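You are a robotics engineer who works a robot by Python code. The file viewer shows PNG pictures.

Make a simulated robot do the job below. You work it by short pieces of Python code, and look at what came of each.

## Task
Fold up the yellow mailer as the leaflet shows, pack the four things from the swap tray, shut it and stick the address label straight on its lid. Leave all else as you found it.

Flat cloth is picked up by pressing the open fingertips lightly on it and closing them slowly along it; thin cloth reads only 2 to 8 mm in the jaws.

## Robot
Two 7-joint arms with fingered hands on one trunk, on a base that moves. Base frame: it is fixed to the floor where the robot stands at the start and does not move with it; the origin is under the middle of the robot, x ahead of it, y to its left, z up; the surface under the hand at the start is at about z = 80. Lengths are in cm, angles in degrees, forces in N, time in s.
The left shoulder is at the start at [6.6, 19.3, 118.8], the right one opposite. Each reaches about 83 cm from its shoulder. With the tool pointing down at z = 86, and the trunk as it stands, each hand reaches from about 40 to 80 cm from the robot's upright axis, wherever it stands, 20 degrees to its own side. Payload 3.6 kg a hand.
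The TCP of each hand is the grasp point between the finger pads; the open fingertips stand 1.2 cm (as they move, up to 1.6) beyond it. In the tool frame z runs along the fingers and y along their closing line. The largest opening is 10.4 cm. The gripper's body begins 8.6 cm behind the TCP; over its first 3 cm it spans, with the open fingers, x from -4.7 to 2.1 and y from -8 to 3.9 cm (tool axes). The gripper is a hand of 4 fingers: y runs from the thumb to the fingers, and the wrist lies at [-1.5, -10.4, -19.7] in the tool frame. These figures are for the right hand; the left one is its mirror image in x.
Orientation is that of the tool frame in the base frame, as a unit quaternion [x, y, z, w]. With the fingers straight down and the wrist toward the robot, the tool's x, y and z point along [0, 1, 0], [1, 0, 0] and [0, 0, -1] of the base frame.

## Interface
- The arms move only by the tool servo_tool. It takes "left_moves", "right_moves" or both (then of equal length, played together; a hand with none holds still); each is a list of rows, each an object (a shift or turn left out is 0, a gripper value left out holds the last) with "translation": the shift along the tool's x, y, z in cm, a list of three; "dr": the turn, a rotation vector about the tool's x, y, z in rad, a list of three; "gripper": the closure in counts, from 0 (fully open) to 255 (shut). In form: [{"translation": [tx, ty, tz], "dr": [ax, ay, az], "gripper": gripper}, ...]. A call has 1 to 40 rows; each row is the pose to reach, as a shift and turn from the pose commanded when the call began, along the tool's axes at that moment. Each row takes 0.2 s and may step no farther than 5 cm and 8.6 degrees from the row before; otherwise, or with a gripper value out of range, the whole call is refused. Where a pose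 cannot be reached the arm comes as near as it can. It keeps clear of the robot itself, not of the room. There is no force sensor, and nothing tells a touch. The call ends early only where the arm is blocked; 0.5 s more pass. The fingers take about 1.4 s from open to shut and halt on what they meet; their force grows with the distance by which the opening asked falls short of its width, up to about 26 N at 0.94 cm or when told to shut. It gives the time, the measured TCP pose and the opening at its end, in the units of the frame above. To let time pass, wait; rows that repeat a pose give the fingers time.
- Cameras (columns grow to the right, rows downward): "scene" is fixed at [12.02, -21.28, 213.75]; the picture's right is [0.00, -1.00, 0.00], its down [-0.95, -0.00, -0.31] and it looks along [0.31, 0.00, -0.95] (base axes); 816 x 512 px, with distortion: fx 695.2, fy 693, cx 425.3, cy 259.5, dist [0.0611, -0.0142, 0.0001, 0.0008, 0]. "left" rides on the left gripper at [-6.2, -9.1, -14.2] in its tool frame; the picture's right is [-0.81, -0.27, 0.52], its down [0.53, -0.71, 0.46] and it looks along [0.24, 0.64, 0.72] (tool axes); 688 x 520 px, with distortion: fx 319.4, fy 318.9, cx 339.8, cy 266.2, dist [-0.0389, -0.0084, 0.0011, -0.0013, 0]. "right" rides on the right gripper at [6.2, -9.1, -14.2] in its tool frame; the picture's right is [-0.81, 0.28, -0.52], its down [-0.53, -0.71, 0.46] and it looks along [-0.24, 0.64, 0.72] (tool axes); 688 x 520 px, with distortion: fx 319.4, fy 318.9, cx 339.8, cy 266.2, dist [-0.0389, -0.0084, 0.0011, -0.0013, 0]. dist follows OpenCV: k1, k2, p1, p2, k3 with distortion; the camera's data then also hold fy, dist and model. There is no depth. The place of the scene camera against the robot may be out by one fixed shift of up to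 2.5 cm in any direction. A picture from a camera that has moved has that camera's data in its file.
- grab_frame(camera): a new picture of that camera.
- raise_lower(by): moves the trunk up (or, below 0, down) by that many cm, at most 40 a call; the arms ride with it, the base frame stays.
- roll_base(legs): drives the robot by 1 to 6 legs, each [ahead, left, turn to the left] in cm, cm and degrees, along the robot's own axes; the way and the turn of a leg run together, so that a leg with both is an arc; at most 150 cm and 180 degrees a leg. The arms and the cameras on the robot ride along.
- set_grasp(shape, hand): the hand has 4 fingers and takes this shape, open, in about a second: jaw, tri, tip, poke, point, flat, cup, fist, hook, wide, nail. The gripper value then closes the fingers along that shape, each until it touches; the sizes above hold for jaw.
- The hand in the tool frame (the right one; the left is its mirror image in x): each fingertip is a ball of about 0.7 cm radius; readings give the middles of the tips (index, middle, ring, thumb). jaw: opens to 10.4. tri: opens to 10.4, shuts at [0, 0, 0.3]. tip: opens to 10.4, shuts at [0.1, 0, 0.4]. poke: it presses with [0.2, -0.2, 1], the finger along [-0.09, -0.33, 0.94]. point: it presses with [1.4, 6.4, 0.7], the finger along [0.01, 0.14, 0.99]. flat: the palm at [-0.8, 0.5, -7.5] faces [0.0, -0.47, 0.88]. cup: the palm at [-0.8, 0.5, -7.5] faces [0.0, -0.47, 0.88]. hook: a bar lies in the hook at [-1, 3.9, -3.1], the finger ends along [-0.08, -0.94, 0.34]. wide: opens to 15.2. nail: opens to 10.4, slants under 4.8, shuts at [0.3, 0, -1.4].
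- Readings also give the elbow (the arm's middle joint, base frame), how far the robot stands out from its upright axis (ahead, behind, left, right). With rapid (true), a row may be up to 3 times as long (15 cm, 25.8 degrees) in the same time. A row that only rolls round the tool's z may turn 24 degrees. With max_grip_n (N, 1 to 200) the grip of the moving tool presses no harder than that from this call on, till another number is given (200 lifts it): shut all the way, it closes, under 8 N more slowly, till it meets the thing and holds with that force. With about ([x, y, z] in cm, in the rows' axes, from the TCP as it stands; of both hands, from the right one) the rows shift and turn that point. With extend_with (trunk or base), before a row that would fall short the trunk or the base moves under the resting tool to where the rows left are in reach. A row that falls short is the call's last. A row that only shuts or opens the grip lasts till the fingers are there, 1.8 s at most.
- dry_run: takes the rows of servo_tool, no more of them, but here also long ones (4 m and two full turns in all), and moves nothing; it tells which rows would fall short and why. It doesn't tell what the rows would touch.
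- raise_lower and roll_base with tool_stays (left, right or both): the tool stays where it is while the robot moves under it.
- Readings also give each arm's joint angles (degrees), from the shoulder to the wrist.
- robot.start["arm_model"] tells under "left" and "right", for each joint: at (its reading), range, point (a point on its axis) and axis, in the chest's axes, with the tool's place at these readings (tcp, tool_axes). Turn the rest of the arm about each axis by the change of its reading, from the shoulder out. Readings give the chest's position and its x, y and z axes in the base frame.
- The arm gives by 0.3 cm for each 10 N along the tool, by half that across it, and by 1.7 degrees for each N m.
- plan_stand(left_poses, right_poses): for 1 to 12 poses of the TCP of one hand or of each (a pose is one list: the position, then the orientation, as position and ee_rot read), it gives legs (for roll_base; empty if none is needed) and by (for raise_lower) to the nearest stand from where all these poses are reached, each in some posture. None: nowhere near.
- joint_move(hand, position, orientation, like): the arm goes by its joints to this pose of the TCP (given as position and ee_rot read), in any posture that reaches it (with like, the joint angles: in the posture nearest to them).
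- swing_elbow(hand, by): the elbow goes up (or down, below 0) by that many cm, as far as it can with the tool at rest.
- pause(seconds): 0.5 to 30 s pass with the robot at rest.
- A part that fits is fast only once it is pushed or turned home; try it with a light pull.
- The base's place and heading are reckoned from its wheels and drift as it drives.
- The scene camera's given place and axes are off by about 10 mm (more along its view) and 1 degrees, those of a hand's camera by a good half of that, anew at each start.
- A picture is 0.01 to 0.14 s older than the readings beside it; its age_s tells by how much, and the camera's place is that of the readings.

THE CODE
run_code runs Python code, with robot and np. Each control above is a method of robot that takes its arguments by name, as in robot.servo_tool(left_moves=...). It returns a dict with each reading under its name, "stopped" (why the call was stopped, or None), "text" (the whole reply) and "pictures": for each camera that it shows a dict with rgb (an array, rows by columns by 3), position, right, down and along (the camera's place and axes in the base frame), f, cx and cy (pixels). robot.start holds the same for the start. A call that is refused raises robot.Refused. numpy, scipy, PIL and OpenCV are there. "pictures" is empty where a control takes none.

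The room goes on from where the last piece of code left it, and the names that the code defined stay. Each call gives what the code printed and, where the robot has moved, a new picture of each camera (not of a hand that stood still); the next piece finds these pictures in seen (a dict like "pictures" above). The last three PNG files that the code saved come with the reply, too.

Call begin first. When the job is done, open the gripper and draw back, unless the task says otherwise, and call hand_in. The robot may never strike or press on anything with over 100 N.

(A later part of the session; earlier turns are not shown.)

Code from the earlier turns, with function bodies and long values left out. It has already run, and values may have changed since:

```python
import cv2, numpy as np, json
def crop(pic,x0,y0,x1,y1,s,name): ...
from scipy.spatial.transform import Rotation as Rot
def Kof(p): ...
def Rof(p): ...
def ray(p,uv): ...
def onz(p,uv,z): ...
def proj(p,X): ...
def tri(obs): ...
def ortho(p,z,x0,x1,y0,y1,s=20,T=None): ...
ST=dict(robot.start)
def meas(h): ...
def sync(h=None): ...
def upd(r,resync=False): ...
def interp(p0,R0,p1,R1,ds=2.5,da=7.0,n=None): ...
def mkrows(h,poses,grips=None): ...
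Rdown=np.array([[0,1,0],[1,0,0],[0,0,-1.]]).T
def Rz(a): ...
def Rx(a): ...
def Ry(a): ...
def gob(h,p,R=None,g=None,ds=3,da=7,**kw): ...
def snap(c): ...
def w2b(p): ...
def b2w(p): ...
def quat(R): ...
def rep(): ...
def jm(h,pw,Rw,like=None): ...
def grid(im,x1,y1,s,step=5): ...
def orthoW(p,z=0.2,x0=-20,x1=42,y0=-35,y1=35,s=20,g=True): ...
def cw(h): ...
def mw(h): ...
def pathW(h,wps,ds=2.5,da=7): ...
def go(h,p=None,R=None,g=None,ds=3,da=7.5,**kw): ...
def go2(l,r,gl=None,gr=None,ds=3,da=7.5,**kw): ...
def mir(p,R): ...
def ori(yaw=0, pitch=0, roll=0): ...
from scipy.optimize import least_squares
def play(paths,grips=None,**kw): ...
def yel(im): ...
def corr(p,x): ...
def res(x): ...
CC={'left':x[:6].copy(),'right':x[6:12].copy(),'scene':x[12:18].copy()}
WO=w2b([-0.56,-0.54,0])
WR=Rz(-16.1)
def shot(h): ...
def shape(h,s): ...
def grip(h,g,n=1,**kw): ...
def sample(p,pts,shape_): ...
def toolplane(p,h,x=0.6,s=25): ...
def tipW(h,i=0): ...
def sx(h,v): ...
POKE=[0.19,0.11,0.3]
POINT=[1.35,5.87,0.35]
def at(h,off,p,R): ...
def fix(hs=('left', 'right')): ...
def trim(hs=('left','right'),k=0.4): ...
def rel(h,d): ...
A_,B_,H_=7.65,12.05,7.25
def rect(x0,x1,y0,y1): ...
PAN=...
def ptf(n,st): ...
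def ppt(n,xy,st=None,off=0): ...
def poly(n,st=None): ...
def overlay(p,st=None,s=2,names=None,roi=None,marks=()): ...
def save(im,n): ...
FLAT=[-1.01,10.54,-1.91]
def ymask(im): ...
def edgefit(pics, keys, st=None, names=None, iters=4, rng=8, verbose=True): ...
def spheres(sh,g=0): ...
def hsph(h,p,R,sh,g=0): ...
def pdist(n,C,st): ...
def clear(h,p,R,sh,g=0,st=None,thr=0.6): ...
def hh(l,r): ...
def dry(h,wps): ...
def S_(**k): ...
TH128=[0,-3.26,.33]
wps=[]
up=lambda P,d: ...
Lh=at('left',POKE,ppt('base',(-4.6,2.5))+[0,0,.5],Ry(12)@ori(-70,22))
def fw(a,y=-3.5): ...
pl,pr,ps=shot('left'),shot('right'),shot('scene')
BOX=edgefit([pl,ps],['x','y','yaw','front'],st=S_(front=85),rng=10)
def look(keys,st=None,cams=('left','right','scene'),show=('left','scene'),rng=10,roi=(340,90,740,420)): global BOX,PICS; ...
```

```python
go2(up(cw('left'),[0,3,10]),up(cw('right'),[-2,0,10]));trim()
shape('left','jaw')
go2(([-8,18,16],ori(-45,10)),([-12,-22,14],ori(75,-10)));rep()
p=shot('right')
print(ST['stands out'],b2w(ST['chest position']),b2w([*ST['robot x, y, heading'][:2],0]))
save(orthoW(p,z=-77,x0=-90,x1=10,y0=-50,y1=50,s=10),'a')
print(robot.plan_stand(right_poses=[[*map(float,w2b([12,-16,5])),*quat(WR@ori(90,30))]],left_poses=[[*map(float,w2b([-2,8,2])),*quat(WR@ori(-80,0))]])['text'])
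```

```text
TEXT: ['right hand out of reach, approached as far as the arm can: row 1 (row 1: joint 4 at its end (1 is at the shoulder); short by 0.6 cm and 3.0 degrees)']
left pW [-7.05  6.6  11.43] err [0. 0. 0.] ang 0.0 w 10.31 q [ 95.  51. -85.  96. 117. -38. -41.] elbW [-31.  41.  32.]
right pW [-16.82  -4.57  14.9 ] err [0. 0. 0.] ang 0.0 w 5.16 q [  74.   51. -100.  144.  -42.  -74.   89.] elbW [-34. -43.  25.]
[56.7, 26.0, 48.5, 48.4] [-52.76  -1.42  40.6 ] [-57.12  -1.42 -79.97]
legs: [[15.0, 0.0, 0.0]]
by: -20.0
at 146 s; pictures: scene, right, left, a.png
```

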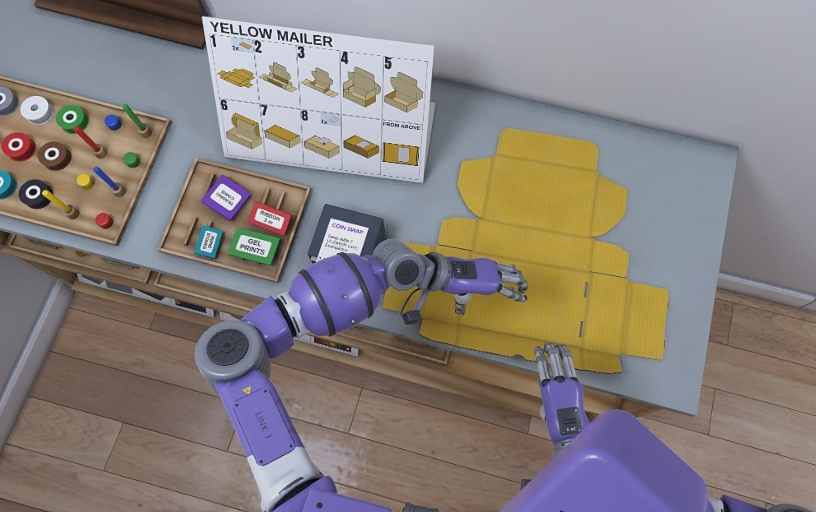

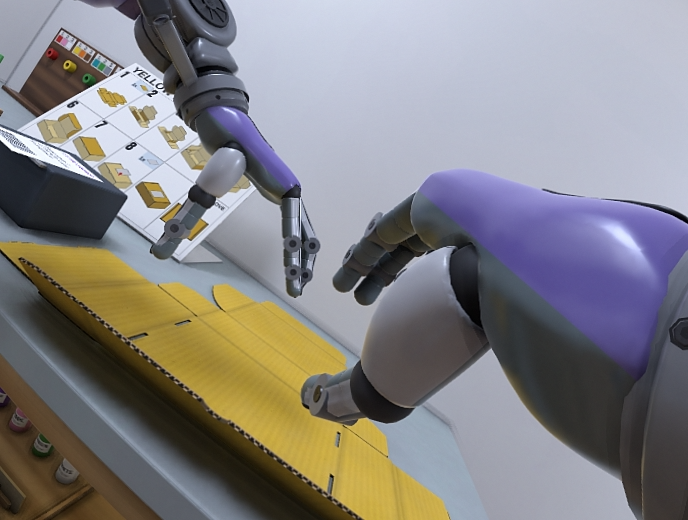

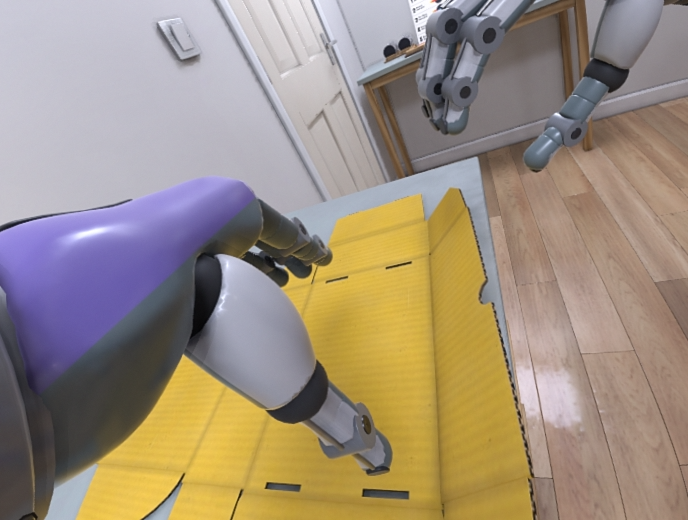

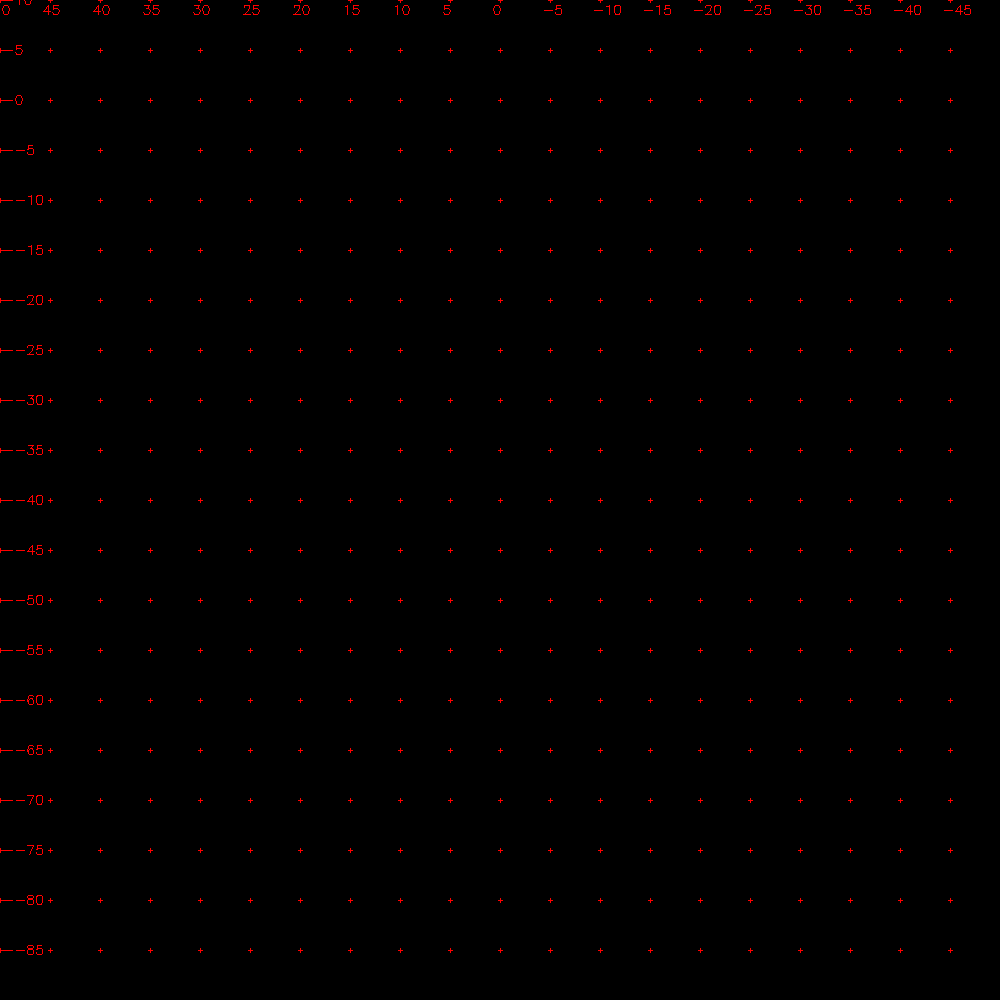

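```python
_play=play
class Short(Exception): pass
def play(paths,grips=None,**kw):
    if not _play(paths,grips,**kw):
        rep();raise Short()
    return True
go2(([-6,18,16],ori(-45,10)),([-8,-14,16],ori(40,10)))
go('right',[-16,-24,16],ori(80,-20));rep();trim()
p=shot('right')
save(orthoW(p,z=-77,x0=-90,x1=10,y0=-50,y1=50,s=10),'a')
```

```text
TEXT: ['right hand out of reach, approached as far as the arm can: row 1 (row 1: joint 4 at its end (1 is at the shoulder); short by 1.8 cm and 5.0 degrees)']
left pW [-6.78  8.57 12.22] err [0. 0. 0.] ang 0.0 w 10.31 q [ 97.  54. -86. 100. 113. -36. -36.] elbW [-32.  42.  33.]
right pW [-16.48  -4.84  14.79] err [0. 0. 0.] ang 0.0 w 5.16 q [  75.   52. -100.  144.  -40.  -73.   88.] elbW [-34. -43.  26.]
Traceback (most recent call last):
  File "code22", line 8, in <module>
    go2(([-6,18,16],ori(-45,10)),([-8,-14,16],ori(40,10)))
    ~~~^^^^^^^^^^^^^^^^^^^^^^^^^^^^^^^^^^^^^^^^^^^^^^^^^^^
  File "code8", line 19, in go2
    return play({'left':a,'right':b},g,**kw)
  File "code22", line 6, in play
    rep();raise Short()
          ^^^^^^^^^^^^^
Short
at 146 s; pictures: scene, right, left
```

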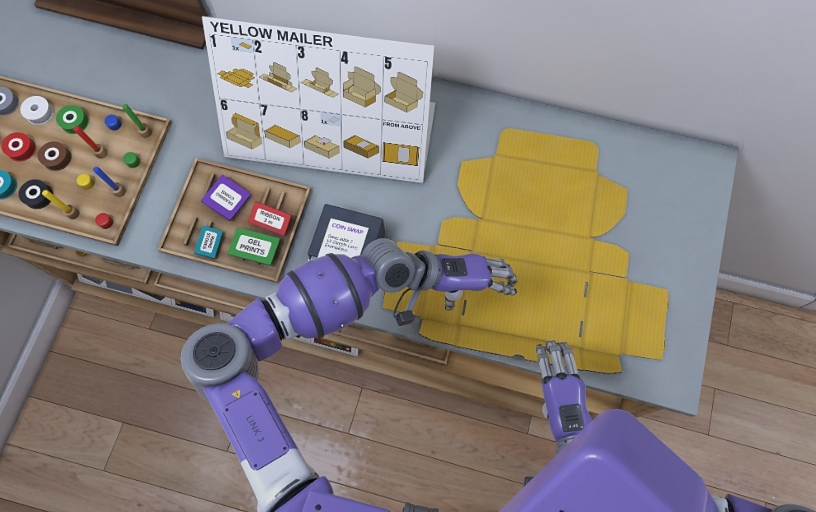

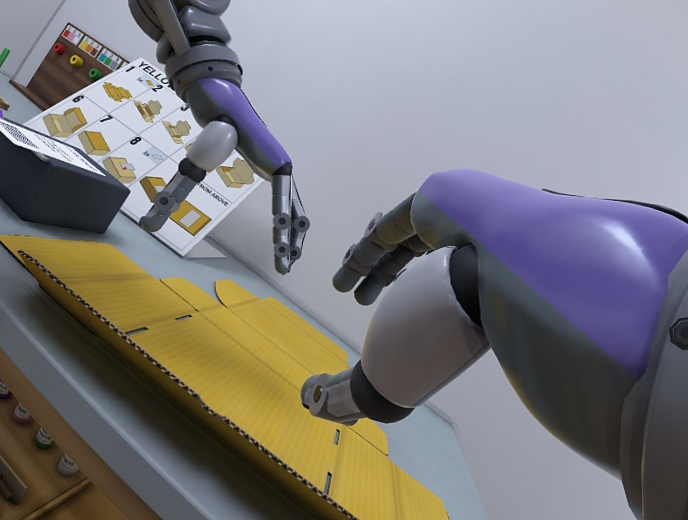

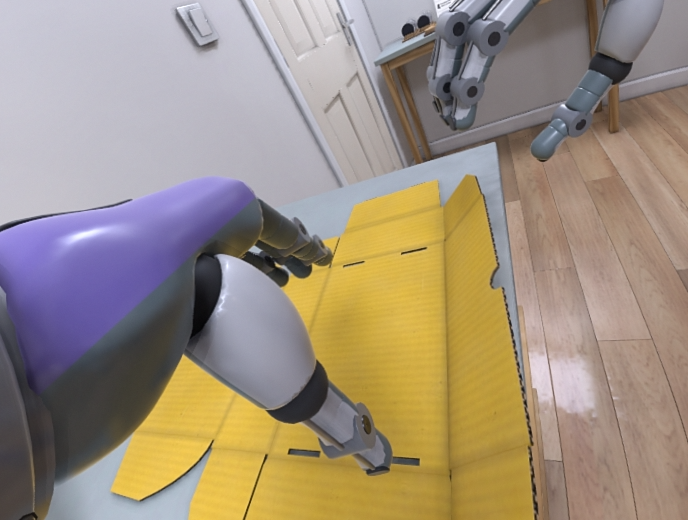

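```python
go2(([-6,18,16],ori(-45,10)),up(cw('right'),[9,-4,-1]))
go('right',[-8,-14,16],ori(40,10))
go('right',[-16,-24,16],ori(80,-20));rep();trim()
p=shot('right')
save(orthoW(p,z=-77,x0=-90,x1=10,y0=-50,y1=50,s=10),'a')
```

```text
left pW [-6.32 17.96 15.91] err [-0.32 -0.04 -0.09] ang 0.4 w 10.31 q [110.  68. -93. 112.  86. -36.  -2.] elbW [-38.  46.  38.]
right pW [-15.73 -24.21  15.66] err [ 0.27 -0.21 -0.34] ang 0.4 w 5.16 q [ 139.   64. -121.  117.  104.  -62.  -33.] elbW [-35. -47.  44.]
at 151 s; pictures: scene, right, left, a.png
```

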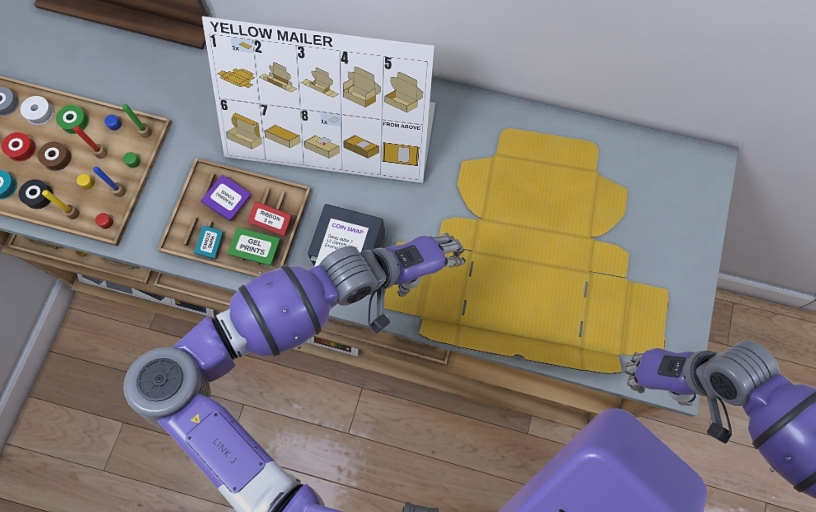

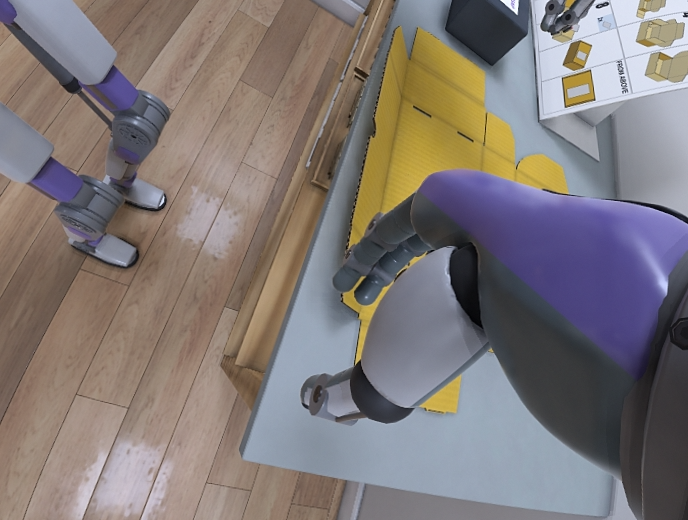

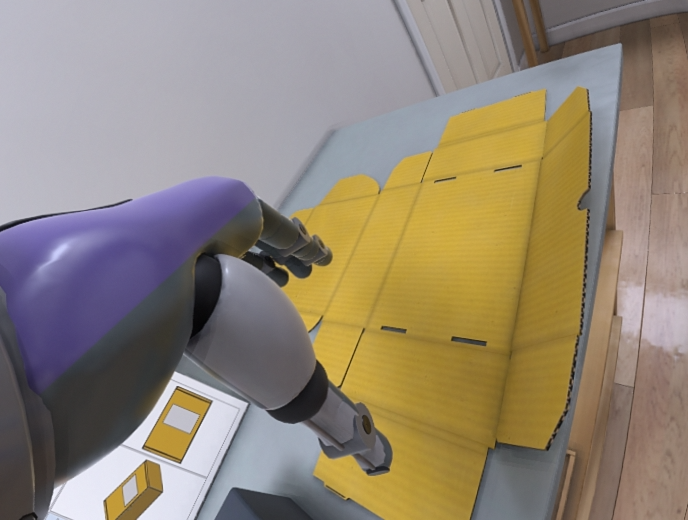

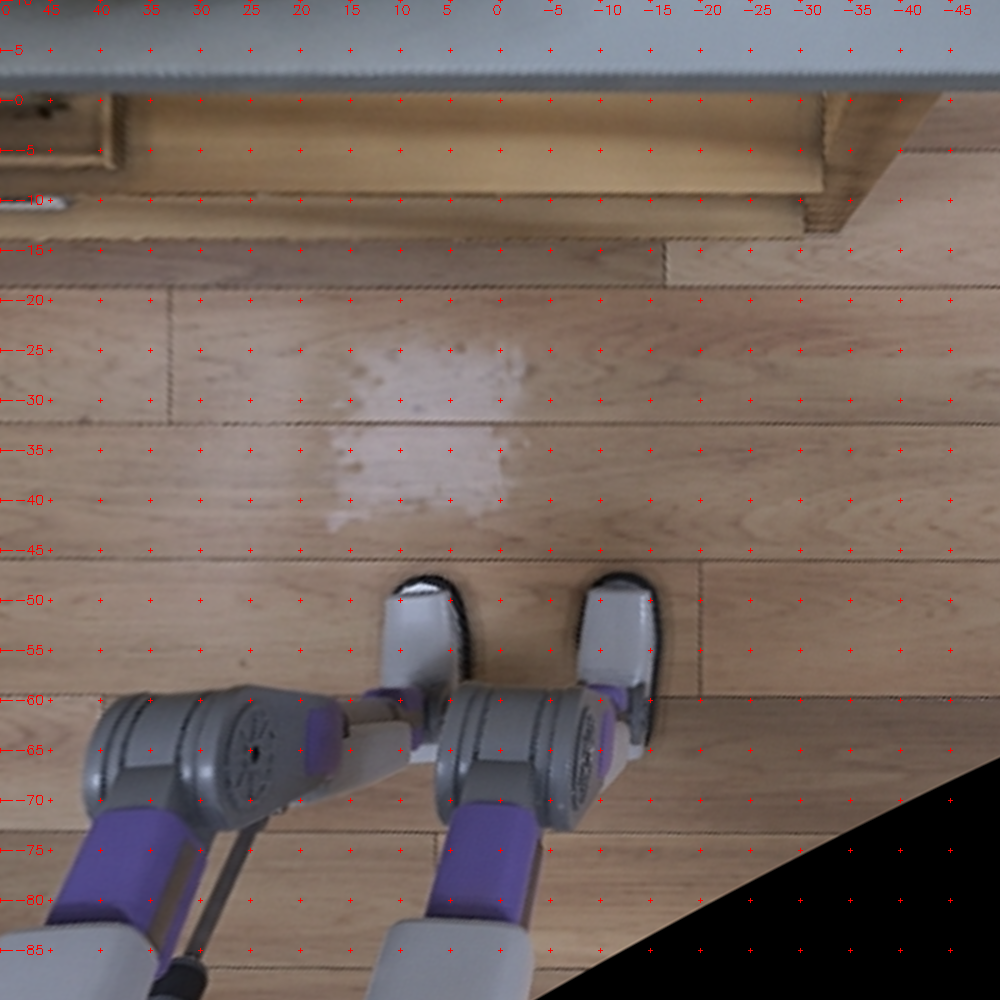

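```python
_s=shot('scene');SCW=dict(position=b2w(_s['position']),right=_s['right']@WR,down=_s['down']@WR,along=_s['along']@WR)
def shot(h):
    p=snap(h)
    if h=='scene':
        p=dict(p);p['position']=w2b(SCW['position'])
        for k in ('right','down','along'):p[k]=WR@SCW[k]
    else: p=corr(p,CC[h]);p['tool']=meas(h)
    p['cam']=h;return p
def reloc(apply=True,rng=10):
    global WO,WR,BOX
    s=edgefit([shot('scene')],['x','y','yaw'])
    hfit=edgefit([shot('left'),shot('right')],['x','y','yaw'],st=s,rng=rng,iters=6)
    if apply:
        c=w2b([hfit['x'],hfit['y'],0]);WR=WR@Rz(hfit['yaw']-s['yaw']);WO=c-WR@np.array([s['x'],s['y'],0]);BOX=s
    return s,hfit
go2(([-8,18,16],ori(-45,-5)),([-8,-18,16],ori(45,-5)),gl=0,gr=0);trim()
reloc(False)
r=upd(robot.roll_base(legs=[[14,0,0]]),True);print(ST['robot x, y, heading'],ST['stands out'])
go2(([-4,18,16],ori(-45,-5)),([-4,-18,16],ori(45,-5)));trim()
reloc();rep()
print(b2w(ST['chest position']))
look(['x','y','yaw','front'],show=('left','right'))
```

```text
{'x': -1.67, 'y': 0.1, 'yaw': 4.48} n 235 med 0.32
{'x': -1.65, 'y': 0.06, 'yaw': 4.42} n 369 med 0.81
[6.29, -30.99, -14.9] [57.2, 26.0, 52.0, 52.2]
{'x': -1.67, 'y': 0.08, 'yaw': 4.47} n 185 med 0.38
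{'x': -1.26, 'y': -0.02, 'yaw': 4.47} n 408 med 0.47
left pW [-4.43 17.97 16.06] err [-0.01 -0.08  0.04] ang 0.2 w 10.31 q [112.  75. -94. 134.  75. -54.  16.] elbW [-27.  48.  39.]
right pW [ -4.11 -17.62  16.06] err [0.18 0.17 0.04] ang 0.3 w 9.75 q [ 136.   72. -121.  136.   72.  -48.   26.] elbW [-24. -49.  43.]
[-38.93  -1.07  40.94]
{'x': -1.64, 'y': 0.08, 'yaw': 4.49, 'front': 44.43} n 593 med 0.43
at 165 s; pictures: scene, right, left, a.png, b.png
```

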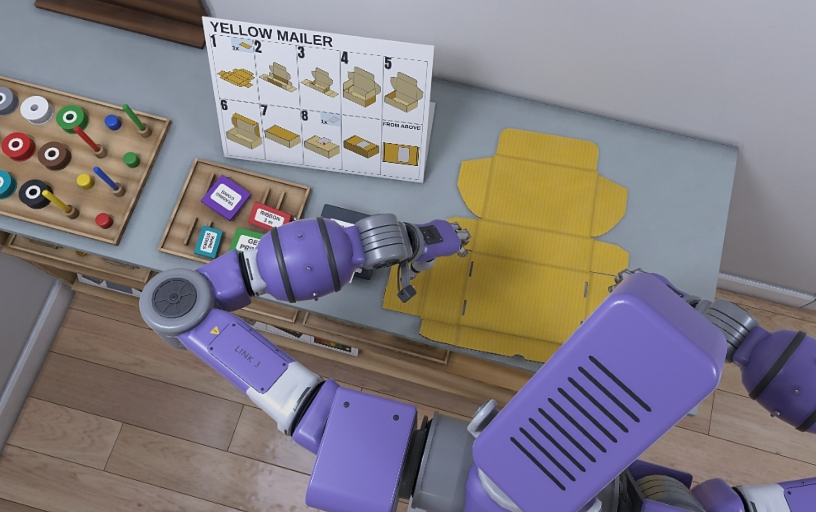

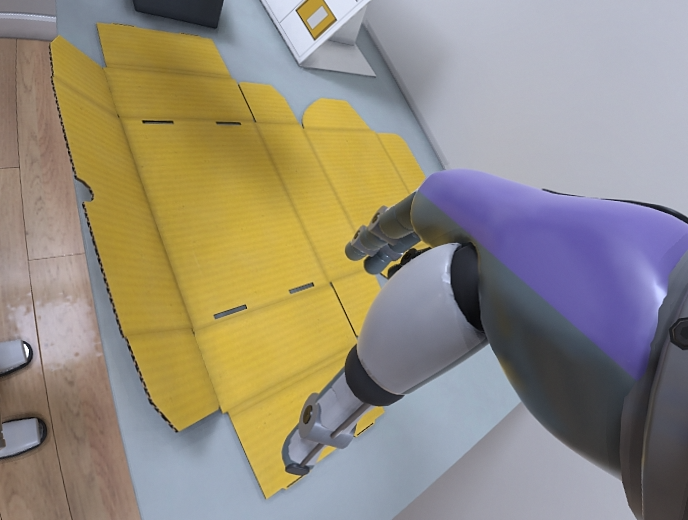

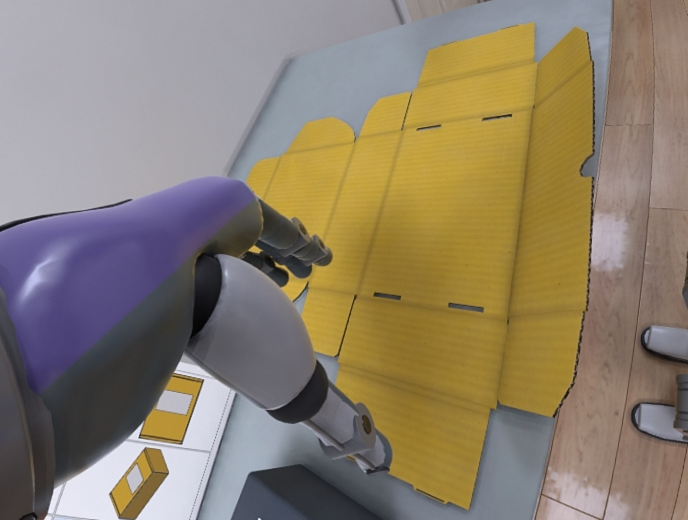

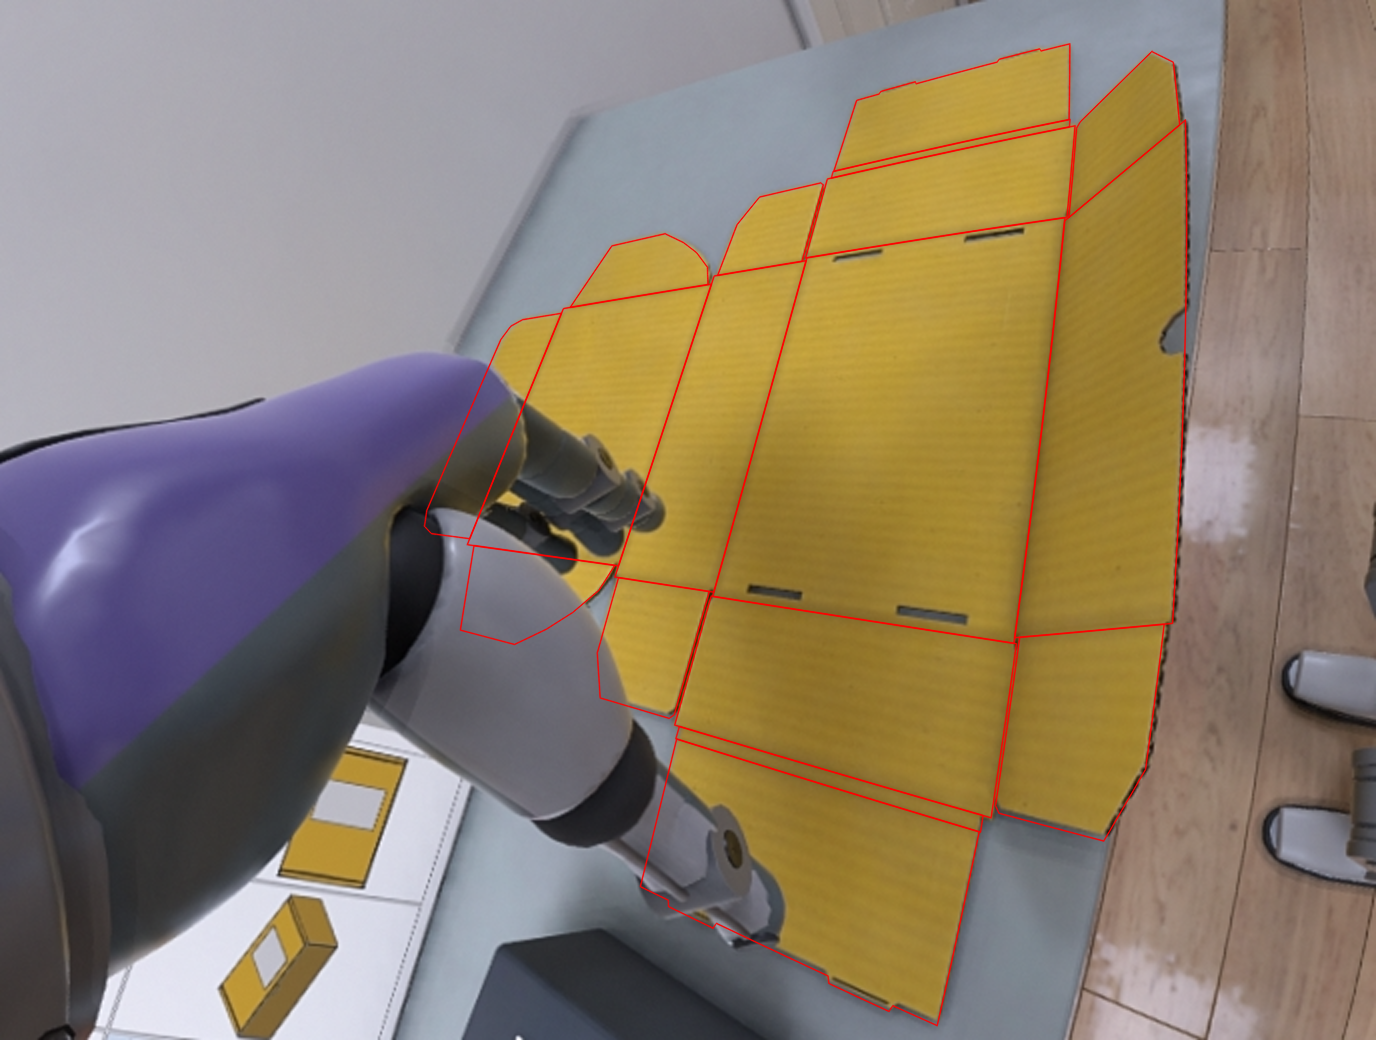

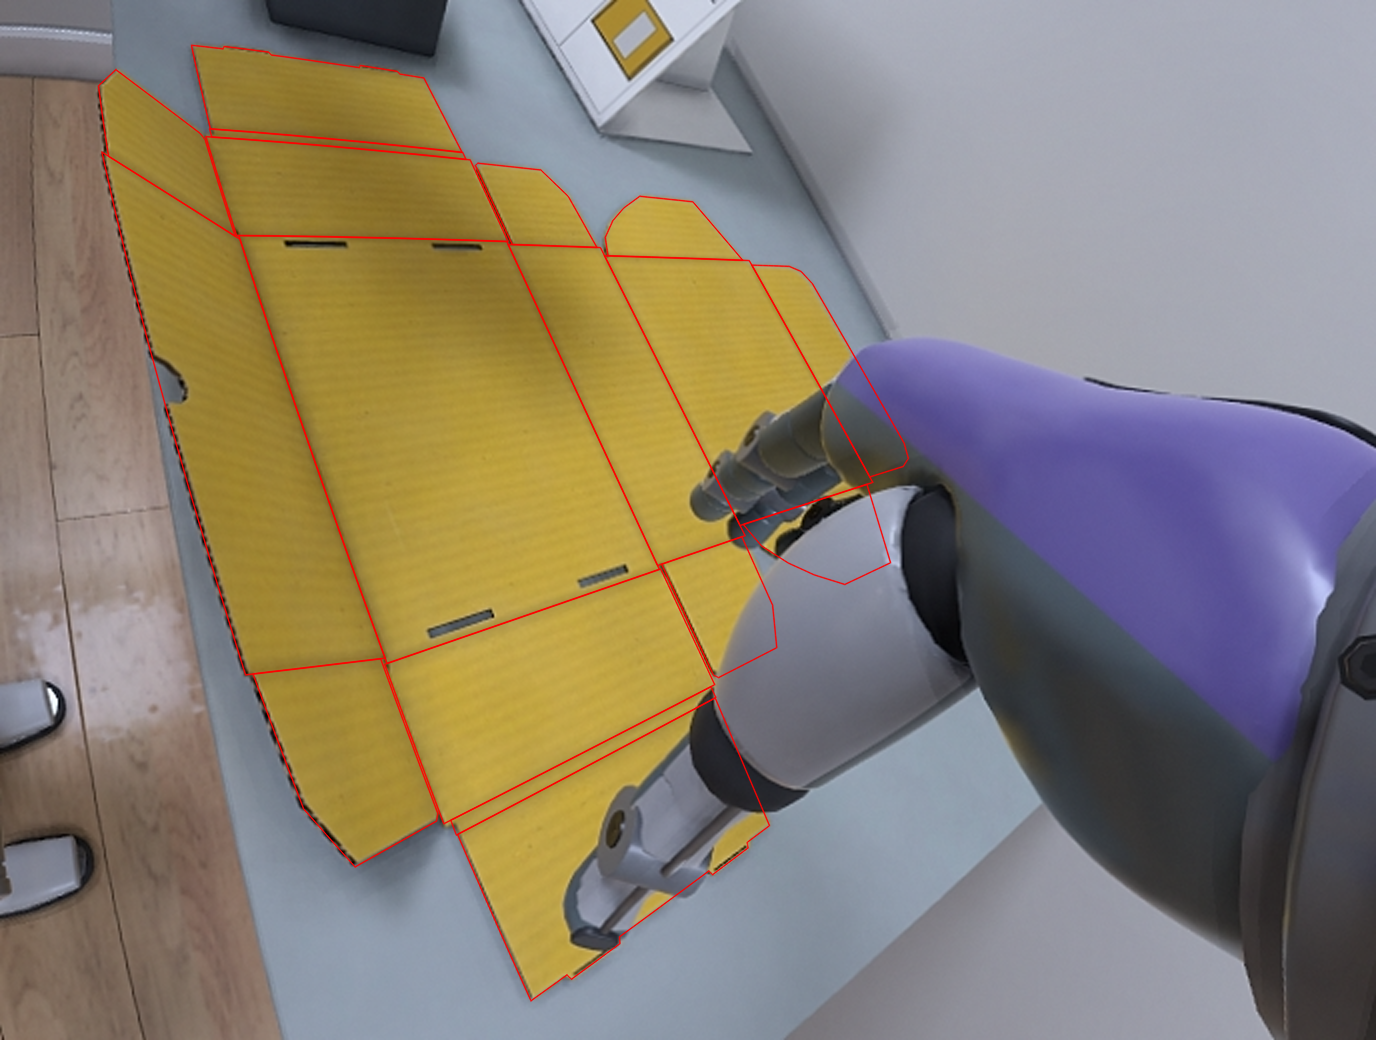

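```python
AM=robot.start['arm_model']
def fk(h,q):
    m=AM[h];R=np.eye(3);t=np.zeros(3);el=None
    for i in range(7):
        a=np.array(m['axis'][i]);pt=np.array(m['point'][i]);Q=cv2.Rodrigues(a/np.linalg.norm(a)*np.radians(q[i]-m['at'][i]))[0]
        if i==3: el=R@pt+t
        t=t+R@(pt-Q@pt);R=R@Q
    C=WR.T@np.array(ST['chest axes']).T;o=b2w(ST['chest position'])
    return C@(R@np.array(m['tcp'])+t)+o,C@R@np.array(m['tool_axes']).T,C@el+o
def ik(h,p,R,q0=None):
    q0=np.array(ST[h+'_joint angles'] if q0 is None else q0,float);rg=np.array(AM[h]['range'])
    def f(q):
        a,B,e=fk(h,q);return np.r_[a-p,cv2.Rodrigues(R.T@B)[0].ravel()*25,(q-q0)*0.002]
    s=least_squares(f,np.clip(q0,rg[:,0]+3.1,rg[:,1]-3.1),bounds=(rg[:,0]+3,rg[:,1]-3),max_nfev=60)
    return np.round(s.x),round(float(np.linalg.norm(s.fun[:6])),2),np.round(fk(h,s.x)[2])
print(fk('left',ST['left_joint angles'])[0],mw('left')[0],fk('right',ST['right_joint angles'])[0],mw('right')[0])
def pd2(F,Q):
    a=F;b=np.roll(F,-1,0);e=b-a;w=Q[:,None]-a[None]
    t=np.clip((w*e).sum(2)/(e*e).sum(1),0,1);d=np.linalg.norm(w-t[...,None]*e,axis=2).min(1)
    c=((a[:,1]>Q[:,1:])!=(b[:,1]>Q[:,1:]))&(Q[:,:1]<e[:,0]*(Q[:,1:]-a[:,1])/(e[:,1]+1e-12)+a[:,0])
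    return np.where(c.sum(1)%2==1,0,d)
def pdist(n,C,st,T=None):
    R,t=T or ptf(n,st);Lc=(C-t)@R
    return np.hypot(pd2(np.array(PAN[n][3],float),Lc[:,:2]),Lc[:,2])-0.12
def shoulder(h): return b2w(np.array(ST['chest position'])+np.array(ST['chest axes']).T@[2,19.26*(1 if h=='left' else -1),0])
def boxd(C,lo,hi): return np.linalg.norm(np.maximum(0,np.maximum(lo-C,C-hi)),axis=1)
def opt(h,sh,g,off,pt,R0,sts,free=(),margin=0.8,w=0.02,other=None,skip=(),reach=(27,58),Rs=None):
    # turn the hand about the contact point for clearance
    n,c,r=spheres(sh,g);c=c*sx(h,[1,1,1])-sx(h,off);wr=sx(h,[-1.5,-10.4,-19.7])-sx(h,off);so=shoulder(h)
    m=np.array([0. if k in free else 1. for k in n]);mg=np.minimum(margin,0.15*np.linalg.norm(c,axis=1))
    TT=[(k,s,ptf(k,s)) for s in sts for k in PAN if k not in skip]
    def f(v):
        R=Rot.from_rotvec(np.radians(v)).as_matrix()@R0;C=c@R.T+pt
        d=np.min([pdist(k,C,s,T) for k,s,T in TT],0)-r
        dt=np.minimum(boxd(C,[-15.1,-35.3,-100],[100,200,0]),np.minimum(boxd(C,[-6.5,29,0],[8,41.5,6])-1,boxd(C,[16,25,0],[37,70,30])-1))-r
        L=np.linalg.norm(R@wr+pt-so)
        o=[np.maximum(0,mg-d)*m,np.maximum(0,mg-dt)*m*2,[max(0,L-reach[1]),max(0,reach[0]-L)],v*w]
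        if other is not None:
            _,C2,r2=other;o.append(np.maximum(0,2.0-(np.linalg.norm(C[:,None]-C2[None],axis=2)-r[:,None]-r2[None]).min(1)))
        return np.concatenate(o)
    s=least_squares(f,np.zeros(3) if Rs is None else np.degrees(Rot.from_matrix(Rs@R0.T).as_rotvec()),diff_step=None,max_nfev=40,x_scale=10)
    R=Rot.from_rotvec(np.radians(s.x)).as_matrix()@R0
    return at(h,off,pt,R)
def frame(h,ydir,zdir):
    z=np.array(zdir,float);z/=np.linalg.norm(z);y=np.array(ydir,float);y-=z*(y@z);y/=np.linalg.norm(y);return np.array([np.cross(y,z),y,z]).T
def flatR(along,palm):
    # flat hand: fingers along 'along', palm facing 'palm'
    a=np.array(along,float);a/=np.linalg.norm(a);p=np.array(palm,float);p-=a*(a@p);p/=np.linalg.norm(p)
    return frame(None,0.75*a-0.66*p,0.66*a+0.75*p)
q=None
for a in [0,20,45,70,90,105,120]:
    st=S_(back=a);Rb,_=ptf('back',st)
    sl=np.radians(np.interp(a,[0,30,90,120],[22,15,5,0]));dn=np.radians(np.interp(a,[0,60,120],[0,5,15]))
    al=Rb@np.array([-np.sin(dn),np.cos(sl)*np.cos(dn),-np.sin(sl)]);R=flatR(al,Rb@[0,0,1])
    pt=ppt('back',(A_+5.8,-8.5),st,off=-.95);pt[2]=max(pt[2],1.2)
    P=at('right',FLAT,pt,R);q,e,el=ik('right',*P,q0=q if q is not None else [90,30,-90,40,90,-50,120])
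    print(a,P[0],q,e,el,clear('right',*P,'flat',0,st))
```

```text
[-4.45 17.84 16.  ] [-4.43 17.97 16.06] [ -4.26 -17.67  16.  ] [ -4.11 -17.62  16.06]
0 [ 13.68 -10.27  11.48] [ 76.  26. -51.  33. 135. -89.  70.] 0.0 [-13. -31.  23.] ['back:midT 0.4', 'lid:idxT 0.4']
20 [ 10.35 -11.33  11.02] [ 71.  27. -47.  36. 136. -90.  49.] 0.0 [-15. -32.  21.] ['back:ring -0.6', 'lid:idx -0.5', 'ebR:ring -1.0', 'wR:idx -0.8', 'table:ringT 0.1']
45 [  5.91 -12.47  11.33] [ 65.  30. -42.  45. 135. -91.  26.] 0.0 [-17. -34.  20.] ['back:ring -0.3', 'lid:idx -0.3', 'ebR:mid -0.9', 'wR:idx -0.6']
70 [  1.8  -13.4    9.98] [ 61.  33. -39.  52. 132. -92.   4.] 0.0 [-19. -35.  19.] ['back:mid -0.1', 'lid:idx -0.1', 'ebR:mid -0.9', 'wR:idx -0.3']
90 [ -0.88 -14.03   7.97] [ 57.  36. -37.  60. 127. -90. -13.] 0.0 [-21. -37.  19.] ['back:ringT 0.0', 'lid:idxT 0.0', 'ebR:ring -1.0', 'wR:idx -0.2']
105 [ -2.43 -14.44   6.02] [ 53.  39. -34.  68. 123. -86. -24.] 0.0 [-23. -38.  19.] ['back:ringT 0.0', 'lid:idxT 0.0', 'ebR:ring -0.6', 'wR:thbT -0.4']
120 [ -3.53 -14.78   3.79] [ 47.  41. -31.  75. 119. -81. -36.] 0.0 [-25. -39.  18.] ['back:ringT 0.0', 'lid:idxT 0.0', 'ebR:palm -0.3', 'wR:thbT -0.6']
at 165 s; pictures: none, as the robot has not moved
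```

```python
def tipped(th,dl=0,**k):
    # blank tilted by th about the front crease
    s=S_(pitch=-th,front=BOX['front']+dl,**k);a=ppt('base',(-A_,0),BOX);b=ppt('base',(-A_,0),s);s['x']+=a[0]-b[0];s['y']+=a[1]-b[1];s['z']=a[2]-b[2];return s
def bw(a,y=-8.0,r=5.8):
    st=S_(back=a);Rb,_=ptf('back',st)
    sl=np.radians(np.interp(a,[0,30,90,120],[15,10,0,-5]));dn=np.radians(np.interp(a,[0,60,120],[0,5,12]))
    al=Rb@np.array([-np.sin(dn),np.cos(sl)*np.cos(dn),-np.sin(sl)]);R=flatR(al,Rb@[0,0,1])
    return at('right',FLAT,ppt('back',(A_+r,y),st,off=-.95),R)
for a in [28,45,70,90,105,120]:
    P=bw(a);print(a,P[0],ik('right',*P,q0=[65,30,-42,45,135,-91,26]),clear('right',*P,'flat',0,S_(back=a)))
print('tipped',clear('right',*bw(28),'flat',0,tipped(25,-9,back=-5),thr=1.5),clear('right',*up(bw(28),[0,-12,0]),'flat',0,BOX,thr=1.5))
sts=[S_(back=a) for a in (25,90,110,125)]
for pt in [(-1,-3),(-2,0),(0,0)]:
    Lh=opt('left','flat',0,FLAT,ppt('base',pt)+[0,0,.8],ori(-65,10),sts,free=('midT','idxT','ringT'),margin=1.5)
    print(pt,Lh[0],np.round(Rot.from_matrix(Lh[1]@Rdown.T).as_euler('ZXY',degrees=True)),ik('left',*Lh),[clear('left',*Lh,'flat',0,s,thr=1) for s in sts[::3]],hh((*Lh,'flat',0),(*bw(120),'flat',0)))
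def tp(w):
    s=S_(front=w);return at('left',FLAT,ppt('front',(-A_-5.6,3),s,off=.9),ori(-80,0))
for w in [50,45,30,12]:
    P=tp(w);print(w,P[0],ik('left',*P),clear('left',*P,'flat',0,tipped(max(0,36-w),-9 if w<40 else 0),thr=1))
```

```text
28 [  9.2  -12.1   10.95] (array([  77.,   18.,  -45.,   11.,  134., -105.,   31.]), 0.27, array([-11., -27.,  23.])) ['back:mid -0.3', 'lid:idx -0.2', 'ebR:ring -0.9', 'wR:idx -0.4', 'table:ring 0.5']
45 [  6.28 -12.76  11.05] (array([  73.,   22.,  -44.,   23.,  134., -104.,   19.]), 0.0, array([-13., -30.,  22.])) ['back:mid -0.1', 'lid:idx -0.1', 'ebR:mid -1.0', 'wR:idx -0.2']
70 [  2.3  -13.66   9.84] (array([  67.,   28.,  -42.,   38.,  131., -102.,   -1.]), 0.0, array([-16., -33.,  20.])) ['back:ringT 0.0', 'lid:idxT 0.0', 'ebR:palm -1.2', 'wR:thbT -0.3']
90 [ -0.31 -14.29   7.93] (array([ 63.,  32., -40.,  49., 127., -98., -17.]), 0.0, array([-18., -35.,  20.])) ['back:midT 0.0', 'lid:idxT 0.0', 'ebR:palm -1.6', 'wR:thbT -0.6']
105 [ -1.82 -14.7    6.07] (array([ 59.,  35., -38.,  58., 123., -93., -28.]), 0.0, array([-20., -36.,  19.])) ['back:ringT 0.1', 'lid:idxT 0.1', 'ebR:palm -1.3', 'wR:thb -0.8']
120 [ -2.89 -15.05   3.94] (array([ 54.,  39., -36.,  67., 119., -88., -38.]), 0.0, array([-22., -38.,  19.])) ['back:ringT 0.1', 'lid:idxT 0.1', 'ebR:palm -0.8', 'wR:thb -1.1']
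tipped ['ebR:thb 0.1', 'table:ring 0.5'] ['ebR:ringT 1.0', 'table:ring 0.5']
(-1, -3) [-8.01  5.41 -2.75] [-62.  -1. -10.] (array([ 71.,  56., -92., 120.,  35., -25.,  18.]), 0.0, array([-24.,  43.,  26.])) [['base:ringT 0.1', 'table:ringT 0.4'], ['base:ringT 0.1', 'table:ringT 0.4']] ringT-midT 8.0
(-2, 0) [-8.85  8.82 -2.12] [-66.  -4.  -7.] (array([  85.,   60., -105.,  119.,   58.,  -20.,    0.]), 0.0, array([-23.,  44.,  30.])) [['base:ringT 0.0', 'table:ringT 0.3'], ['base:ringT 0.0', 'table:ringT 0.3']] ringT-midT 10.6
(0, 0) [-6.8   8.76 -2.76] [-65.   0. -10.] (array([  80.,   59., -100.,  116.,   49.,  -17.,    4.]), 0.0, array([-23.,  44.,  29.])) [['base:idxT 0.1', 'table:idxT 0.4'], ['base:idxT 0.1', 'table:idxT 0.4']] ringT-midT 9.7
50 [-15.23  12.45   3.11] (array([  95.,   71., -109.,  135.,   66.,  -33.,  -16.]), 0.0, array([-26.,  47.,  35.])) ['front:idxT -0.7']
45 [-15.64  12.42   2.84] (array([  94.,   71., -110.,  136.,   64.,  -32.,  -15.]), 0.0, array([-27.,  47.,  35.])) ['front:idx -0.5']
30 [-16.71  12.33   1.82] (array([  92.,   71., -111.,  136.,   60.,  -31.,  -12.]), 0.0, array([-27.,  47.,  34.])) ['front:idxT -0.5']
12 [-17.6   12.26   0.28] (array([  90.,   70., -112.,  135.,   55.,  -29.,  -10.]), 0.0, array([-27.,  47.,  33.])) ['front:idxT 0.0']
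at 165 s; pictures: none, as the robot has not moved
```

```python
BW={}
for a in [28,45,60,75,90,105,120]:
    P0=bw(a,y=-9);pt=P0[0]+P0[1]@np.array(FLAT)
    BW[a]=P=opt('right','flat',0,FLAT,pt,P0[1],[S_(back=a,ebR=np.interp(a,[28,75,90],[18,10,0]))],free=('midT','idxT','ringT'),margin=0.4,reach=(27,59.3))
    print(a,P[0],ik('right',*P,q0=[65,30,-42,45,135,-91,26]),clear('right',*P,'flat',0,S_(back=a)))
def tp(w):
    s=S_(front=w);return at('left',POINT,ppt('front',(-A_-5.4,3),s,off=.9),ori(-85,12))
for w in [55,45,30,12]:
    P=tp(w);print(w,P[0],ik('left',*P),clear('left',*P,'point',0,tipped(max(0,36-w),-9 if w<40 else 0),thr=1))
```

```text
28 [  8.92 -13.45  10.61] (array([  75.,   19.,  -42.,   12.,  136., -105.,   30.]), 0.13, array([-12., -28.,  22.])) ['back:mid -0.1', 'lid:idx -0.1', 'ebR:ring -0.8', 'wR:idx -0.1', 'table:wrist 0.3']
45 [  6.49 -13.64  11.22] (array([  78.,   20.,  -46.,   13.,  131., -109.,   15.]), 0.03, array([-11., -28.,  23.])) ['back:mid -0.1', 'lid:idx -0.0', 'ebR:ring -1.0', 'wR:idx -0.2']
60 [  4.3  -14.16  11.07] (array([  77.,   25.,  -48.,   28.,  127., -106.,    5.]), 0.0, array([-12., -31.,  23.])) ['back:midT 0.0', 'lid:idxT -0.1', 'ebR:ring -0.5', 'wR:idx -0.3']
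75 [  1.91 -15.42   8.75] (array([  74.,   27.,  -46.,   32.,  125., -106.,  -17.]), 0.0, array([-14., -32.,  22.])) ['back:idxT 0.0', 'lid:idxT -0.3', 'ebR:palm -0.4', 'wR:idx 0.0']
90 [ -0.2  -15.38   7.72] (array([ 64.,  37., -42.,  59., 121., -94., -18.]), 0.0, array([-18., -37.,  21.])) ['back:idxT 0.0', 'lid:idxT -0.3', 'ebR:palm 0.2', 'wR:idx -0.0']
105 [ -1.89 -15.51   5.54] (array([ 56.,  41., -37.,  70., 119., -85., -28.]), 0.0, array([-22., -39.,  20.])) ['back:idxT 0.0', 'lid:idxT -0.3', 'ebR:palm 0.2', 'wR:idx -0.0']
120 [ -1.97 -16.93   4.88] (array([ 63.,  37., -42.,  58., 118., -96., -38.]), 0.0, array([-19., -37.,  21.])) ['back:ringT 0.1', 'lid:idxT 0.2', 'wR:thb 0.4']
55 [-11.02   8.2    4.21] (array([ 87.,  65., -97., 125.,  94., -28., -45.]), 0.0, array([-24.,  46.,  32.])) []
45 [-11.84   8.13   3.73] (array([ 87.,  66., -99., 126.,  92., -26., -44.]), 0.0, array([-25.,  46.,  32.])) ['front:idxT 0.1']
30 [-12.88   8.05   2.75] (array([  87.,   66., -102.,  126.,   89.,  -24.,  -42.]), 0.0, array([-25.,  46.,  32.])) ['front:idxT 0.1']
12 [-13.74   7.98   1.27] (array([  86.,   65., -105.,  126.,   87.,  -21.,  -42.]), 0.0, array([-25.,  46.,  32.])) ['front:idxT 0.1']
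at 165 s; pictures: none, as the robot has not moved
```

```python
def drive(legs,**kw):
    r=upd(robot.roll_base(legs=legs,**kw),True);print(ST['robot x, y, heading'],r.get('stopped'),'chestW',b2w(ST['chest position']))
drive([[0,-5,0],[0,0,10]],tool_stays='both');rep()
reloc()
look(['x','y','yaw','front'],show=())
for a in [28,45,60,75,90,105,120]:
    P0=bw(a,y=-9);pt=P0[0]+P0[1]@np.array(FLAT)
    BW[a]=P=opt('right','flat',0,FLAT,pt,P0[1],[S_(back=a,ebR=np.interp(a,[28,75,90],[18,8,0]))],free=('midT','idxT','ringT'),margin=0.4,reach=(27,58))
    print(a,P[0],ik('right',*P,q0=[65,30,-42,45,135,-91,26]),clear('right',*P,'flat',0,S_(back=a)))
PRE=up(BW[28],[1,-14,1.5])
print(ik('right',*PRE,q0=[65,30,-42,45,135,-91,26]),clear('right',*PRE,'flat',0,BOX,thr=1.5),clear('right',*up(BW[28],[0,0,.5]),'flat',0,tipped(25,-9,back=-5),thr=1.5))
```

```text
[5.24, -35.99, -5.0] None chestW [-38.99  -5.37  41.3 ]
left pW [-4.38 17.65 16.07] err [0. 0. 0.] ang 0.0 w 10.31 q [113.  66. -95. 124.  84. -53.   2.] elbW [-31.  44.  39.]
right pW [ -4.29 -17.8   16.11] err [0. 0. 0.] ang 0.0 w 9.75 q [ 133.   79. -119.  143.   63.  -54.   39.] elbW [-19. -52.  42.]
{'x': -1.64, 'y': 0.09, 'yaw': 4.46} n 190 med 0.38
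{'x': -1.72, 'y': 0.3, 'yaw': 4.79} n 396 med 0.61
{'x': -1.66, 'y': 0.09, 'yaw': 4.45, 'front': 44.78} n 587 med 0.54
28 [  9.22 -13.65  10.59] (array([ 61.,  31., -38.,  37., 142., -94.,  36.]), 0.0, array([-13., -35.,  19.])) ['back:mid -0.0', 'lid:idxT -0.0', 'ebR:mid -1.0', 'wR:idx -0.1', 'table:wrist 0.3']
45 [  6.74 -13.94  11.17] (array([ 65.,  33., -41.,  39., 136., -98.,  22.]), 0.0, array([-12., -35.,  21.])) ['back:midT 0.0', 'lid:idxT -0.1', 'ebR:ring -1.0', 'wR:idx -0.1']
60 [  4.3  -14.88  10.31] (array([  66.,   34.,  -42.,   42.,  131., -100.,    4.]), 0.0, array([-12., -36.,  21.])) ['back:midT 0.1', 'lid:idxT -0.2', 'ebR:palm -0.3', 'wR:idx -0.0']
75 [  1.97 -15.57   8.59] (array([ 60.,  38., -38.,  53., 128., -96., -11.]), 0.0, array([-14., -38.,  21.])) ['back:idxT -0.0', 'lid:idxT -0.3', 'ebR:palm -0.4', 'wR:idx 0.0']
90 [ -0.23 -15.37   7.72] (array([ 51.,  45., -34.,  73., 124., -84., -14.]), 0.0, array([-17., -42.,  21.])) ['back:idxT 0.0', 'lid:idxT -0.3', 'ebR:palm 0.2', 'wR:idx -0.0']
105 [ -1.93 -15.5    5.54] (array([ 42.,  48., -29.,  82., 120., -76., -25.]), 0.0, array([-21., -44.,  20.])) ['back:idxT 0.0', 'lid:idxT -0.3', 'ebR:palm 0.2', 'wR:idx -0.0']
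120 [ -2.   -16.92   4.88] (array([ 50.,  45., -34.,  72., 120., -87., -34.]), 0.0, array([-18., -42.,  20.])) ['back:ringT 0.1', 'lid:idxT 0.2', 'wR:thb 0.4']
(array([  72.,   39.,  -61.,   15.,  161., -112.,   29.]), 2.16, array([-11., -38.,  24.])) [] ['ebR:thb 1.3', 'table:wrist 0.8']
at 175 s; pictures: scene
```

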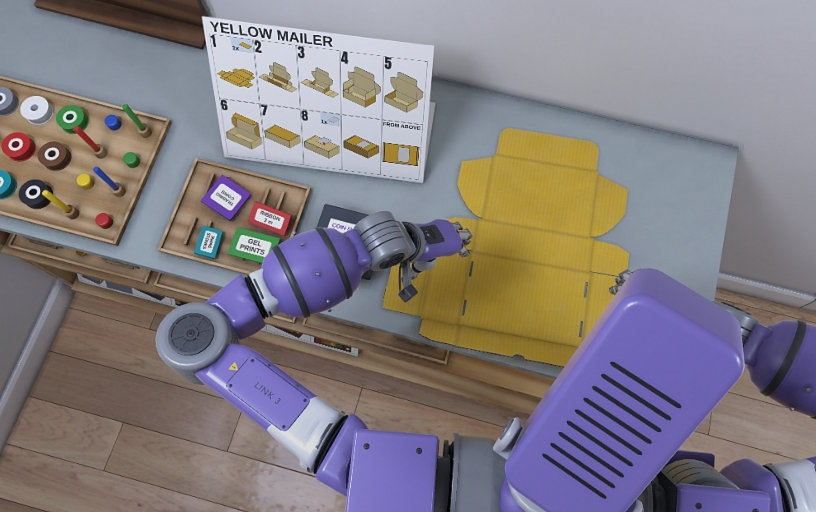

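```python
go('right',[0,-22,18],ori(55,0))
drive([[3,0,0]],tool_stays='both');reloc()
shape('right','flat');shape('left','point')
def tipof(h,P,off): return P[0]+P[1]@sx(h,off)
def rotabout(h,P,off,Q,d=(0,0,0)): return at(h,off,tipof(h,P,off)+np.array(d,float),Q@P[1])
INS=rotabout('right',BW[28],FLAT,Rx(-4),(0,0,0.4))
PRE=rotabout('right',INS,FLAT,Rz(-6),(1.5,-12,0.5))
for P in (INS,PRE): print(P[0],tipof('right',P,FLAT),ik('right',*P,q0=[65,30,-42,45,135,-91,26]),clear('right',*P,'flat',0,BOX,thr=2.5),clear('right',*P,'flat',0,tipped(25,-9,back=-5),thr=1.5))
HI=up(PRE,[-2,0,9])
pp=[(b2w(p),WR.T@R) for p,R in pathW('right',[HI],ds=4,da=8)]
print(len(pp),dry('right',pp+[PRE,INS]+[BW[a] for a in (45,60,75,90,105,120)]))
for P in pp[::3]: print(clear('right',*P,'flat',0,BOX,thr=2))
```

```text
[7.79, -36.08, -5.2] None chestW [-36.23  -4.74  41.29]
{'x': -1.66, 'y': 0.07, 'yaw': 4.47} n 181 med 0.38
{'x': -1.64, 'y': 0.07, 'yaw': 4.47} n 418 med 0.67
[  9.22 -13.04  11.37] [12.22 -7.86  2.43] (array([ 53.,  41., -39.,  59., 145., -83.,  41.]), 0.0, array([-14., -39.,  19.])) ['back:ring 0.7', 'lid:mid 2.1', 'ebR:ring 0.7', 'wR:mid 2.2', 'table:ring 0.9'] ['ebR:thb 0.8', 'table:ring 0.9']
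[ 10.2  -24.7   11.87] [ 13.72 -19.86   2.93] (array([ 52.,  47., -34.,  46., 149., -95.,  37.]), 0.0, array([-14., -42.,  21.])) ['ebR:ringT 2.3', 'table:ring 1.4'] ['table:ring 1.4']
18 ['every row is in reach']
[]
[]
[]
[]
[]
[]
at 185 s; pictures: scene, right, left
```

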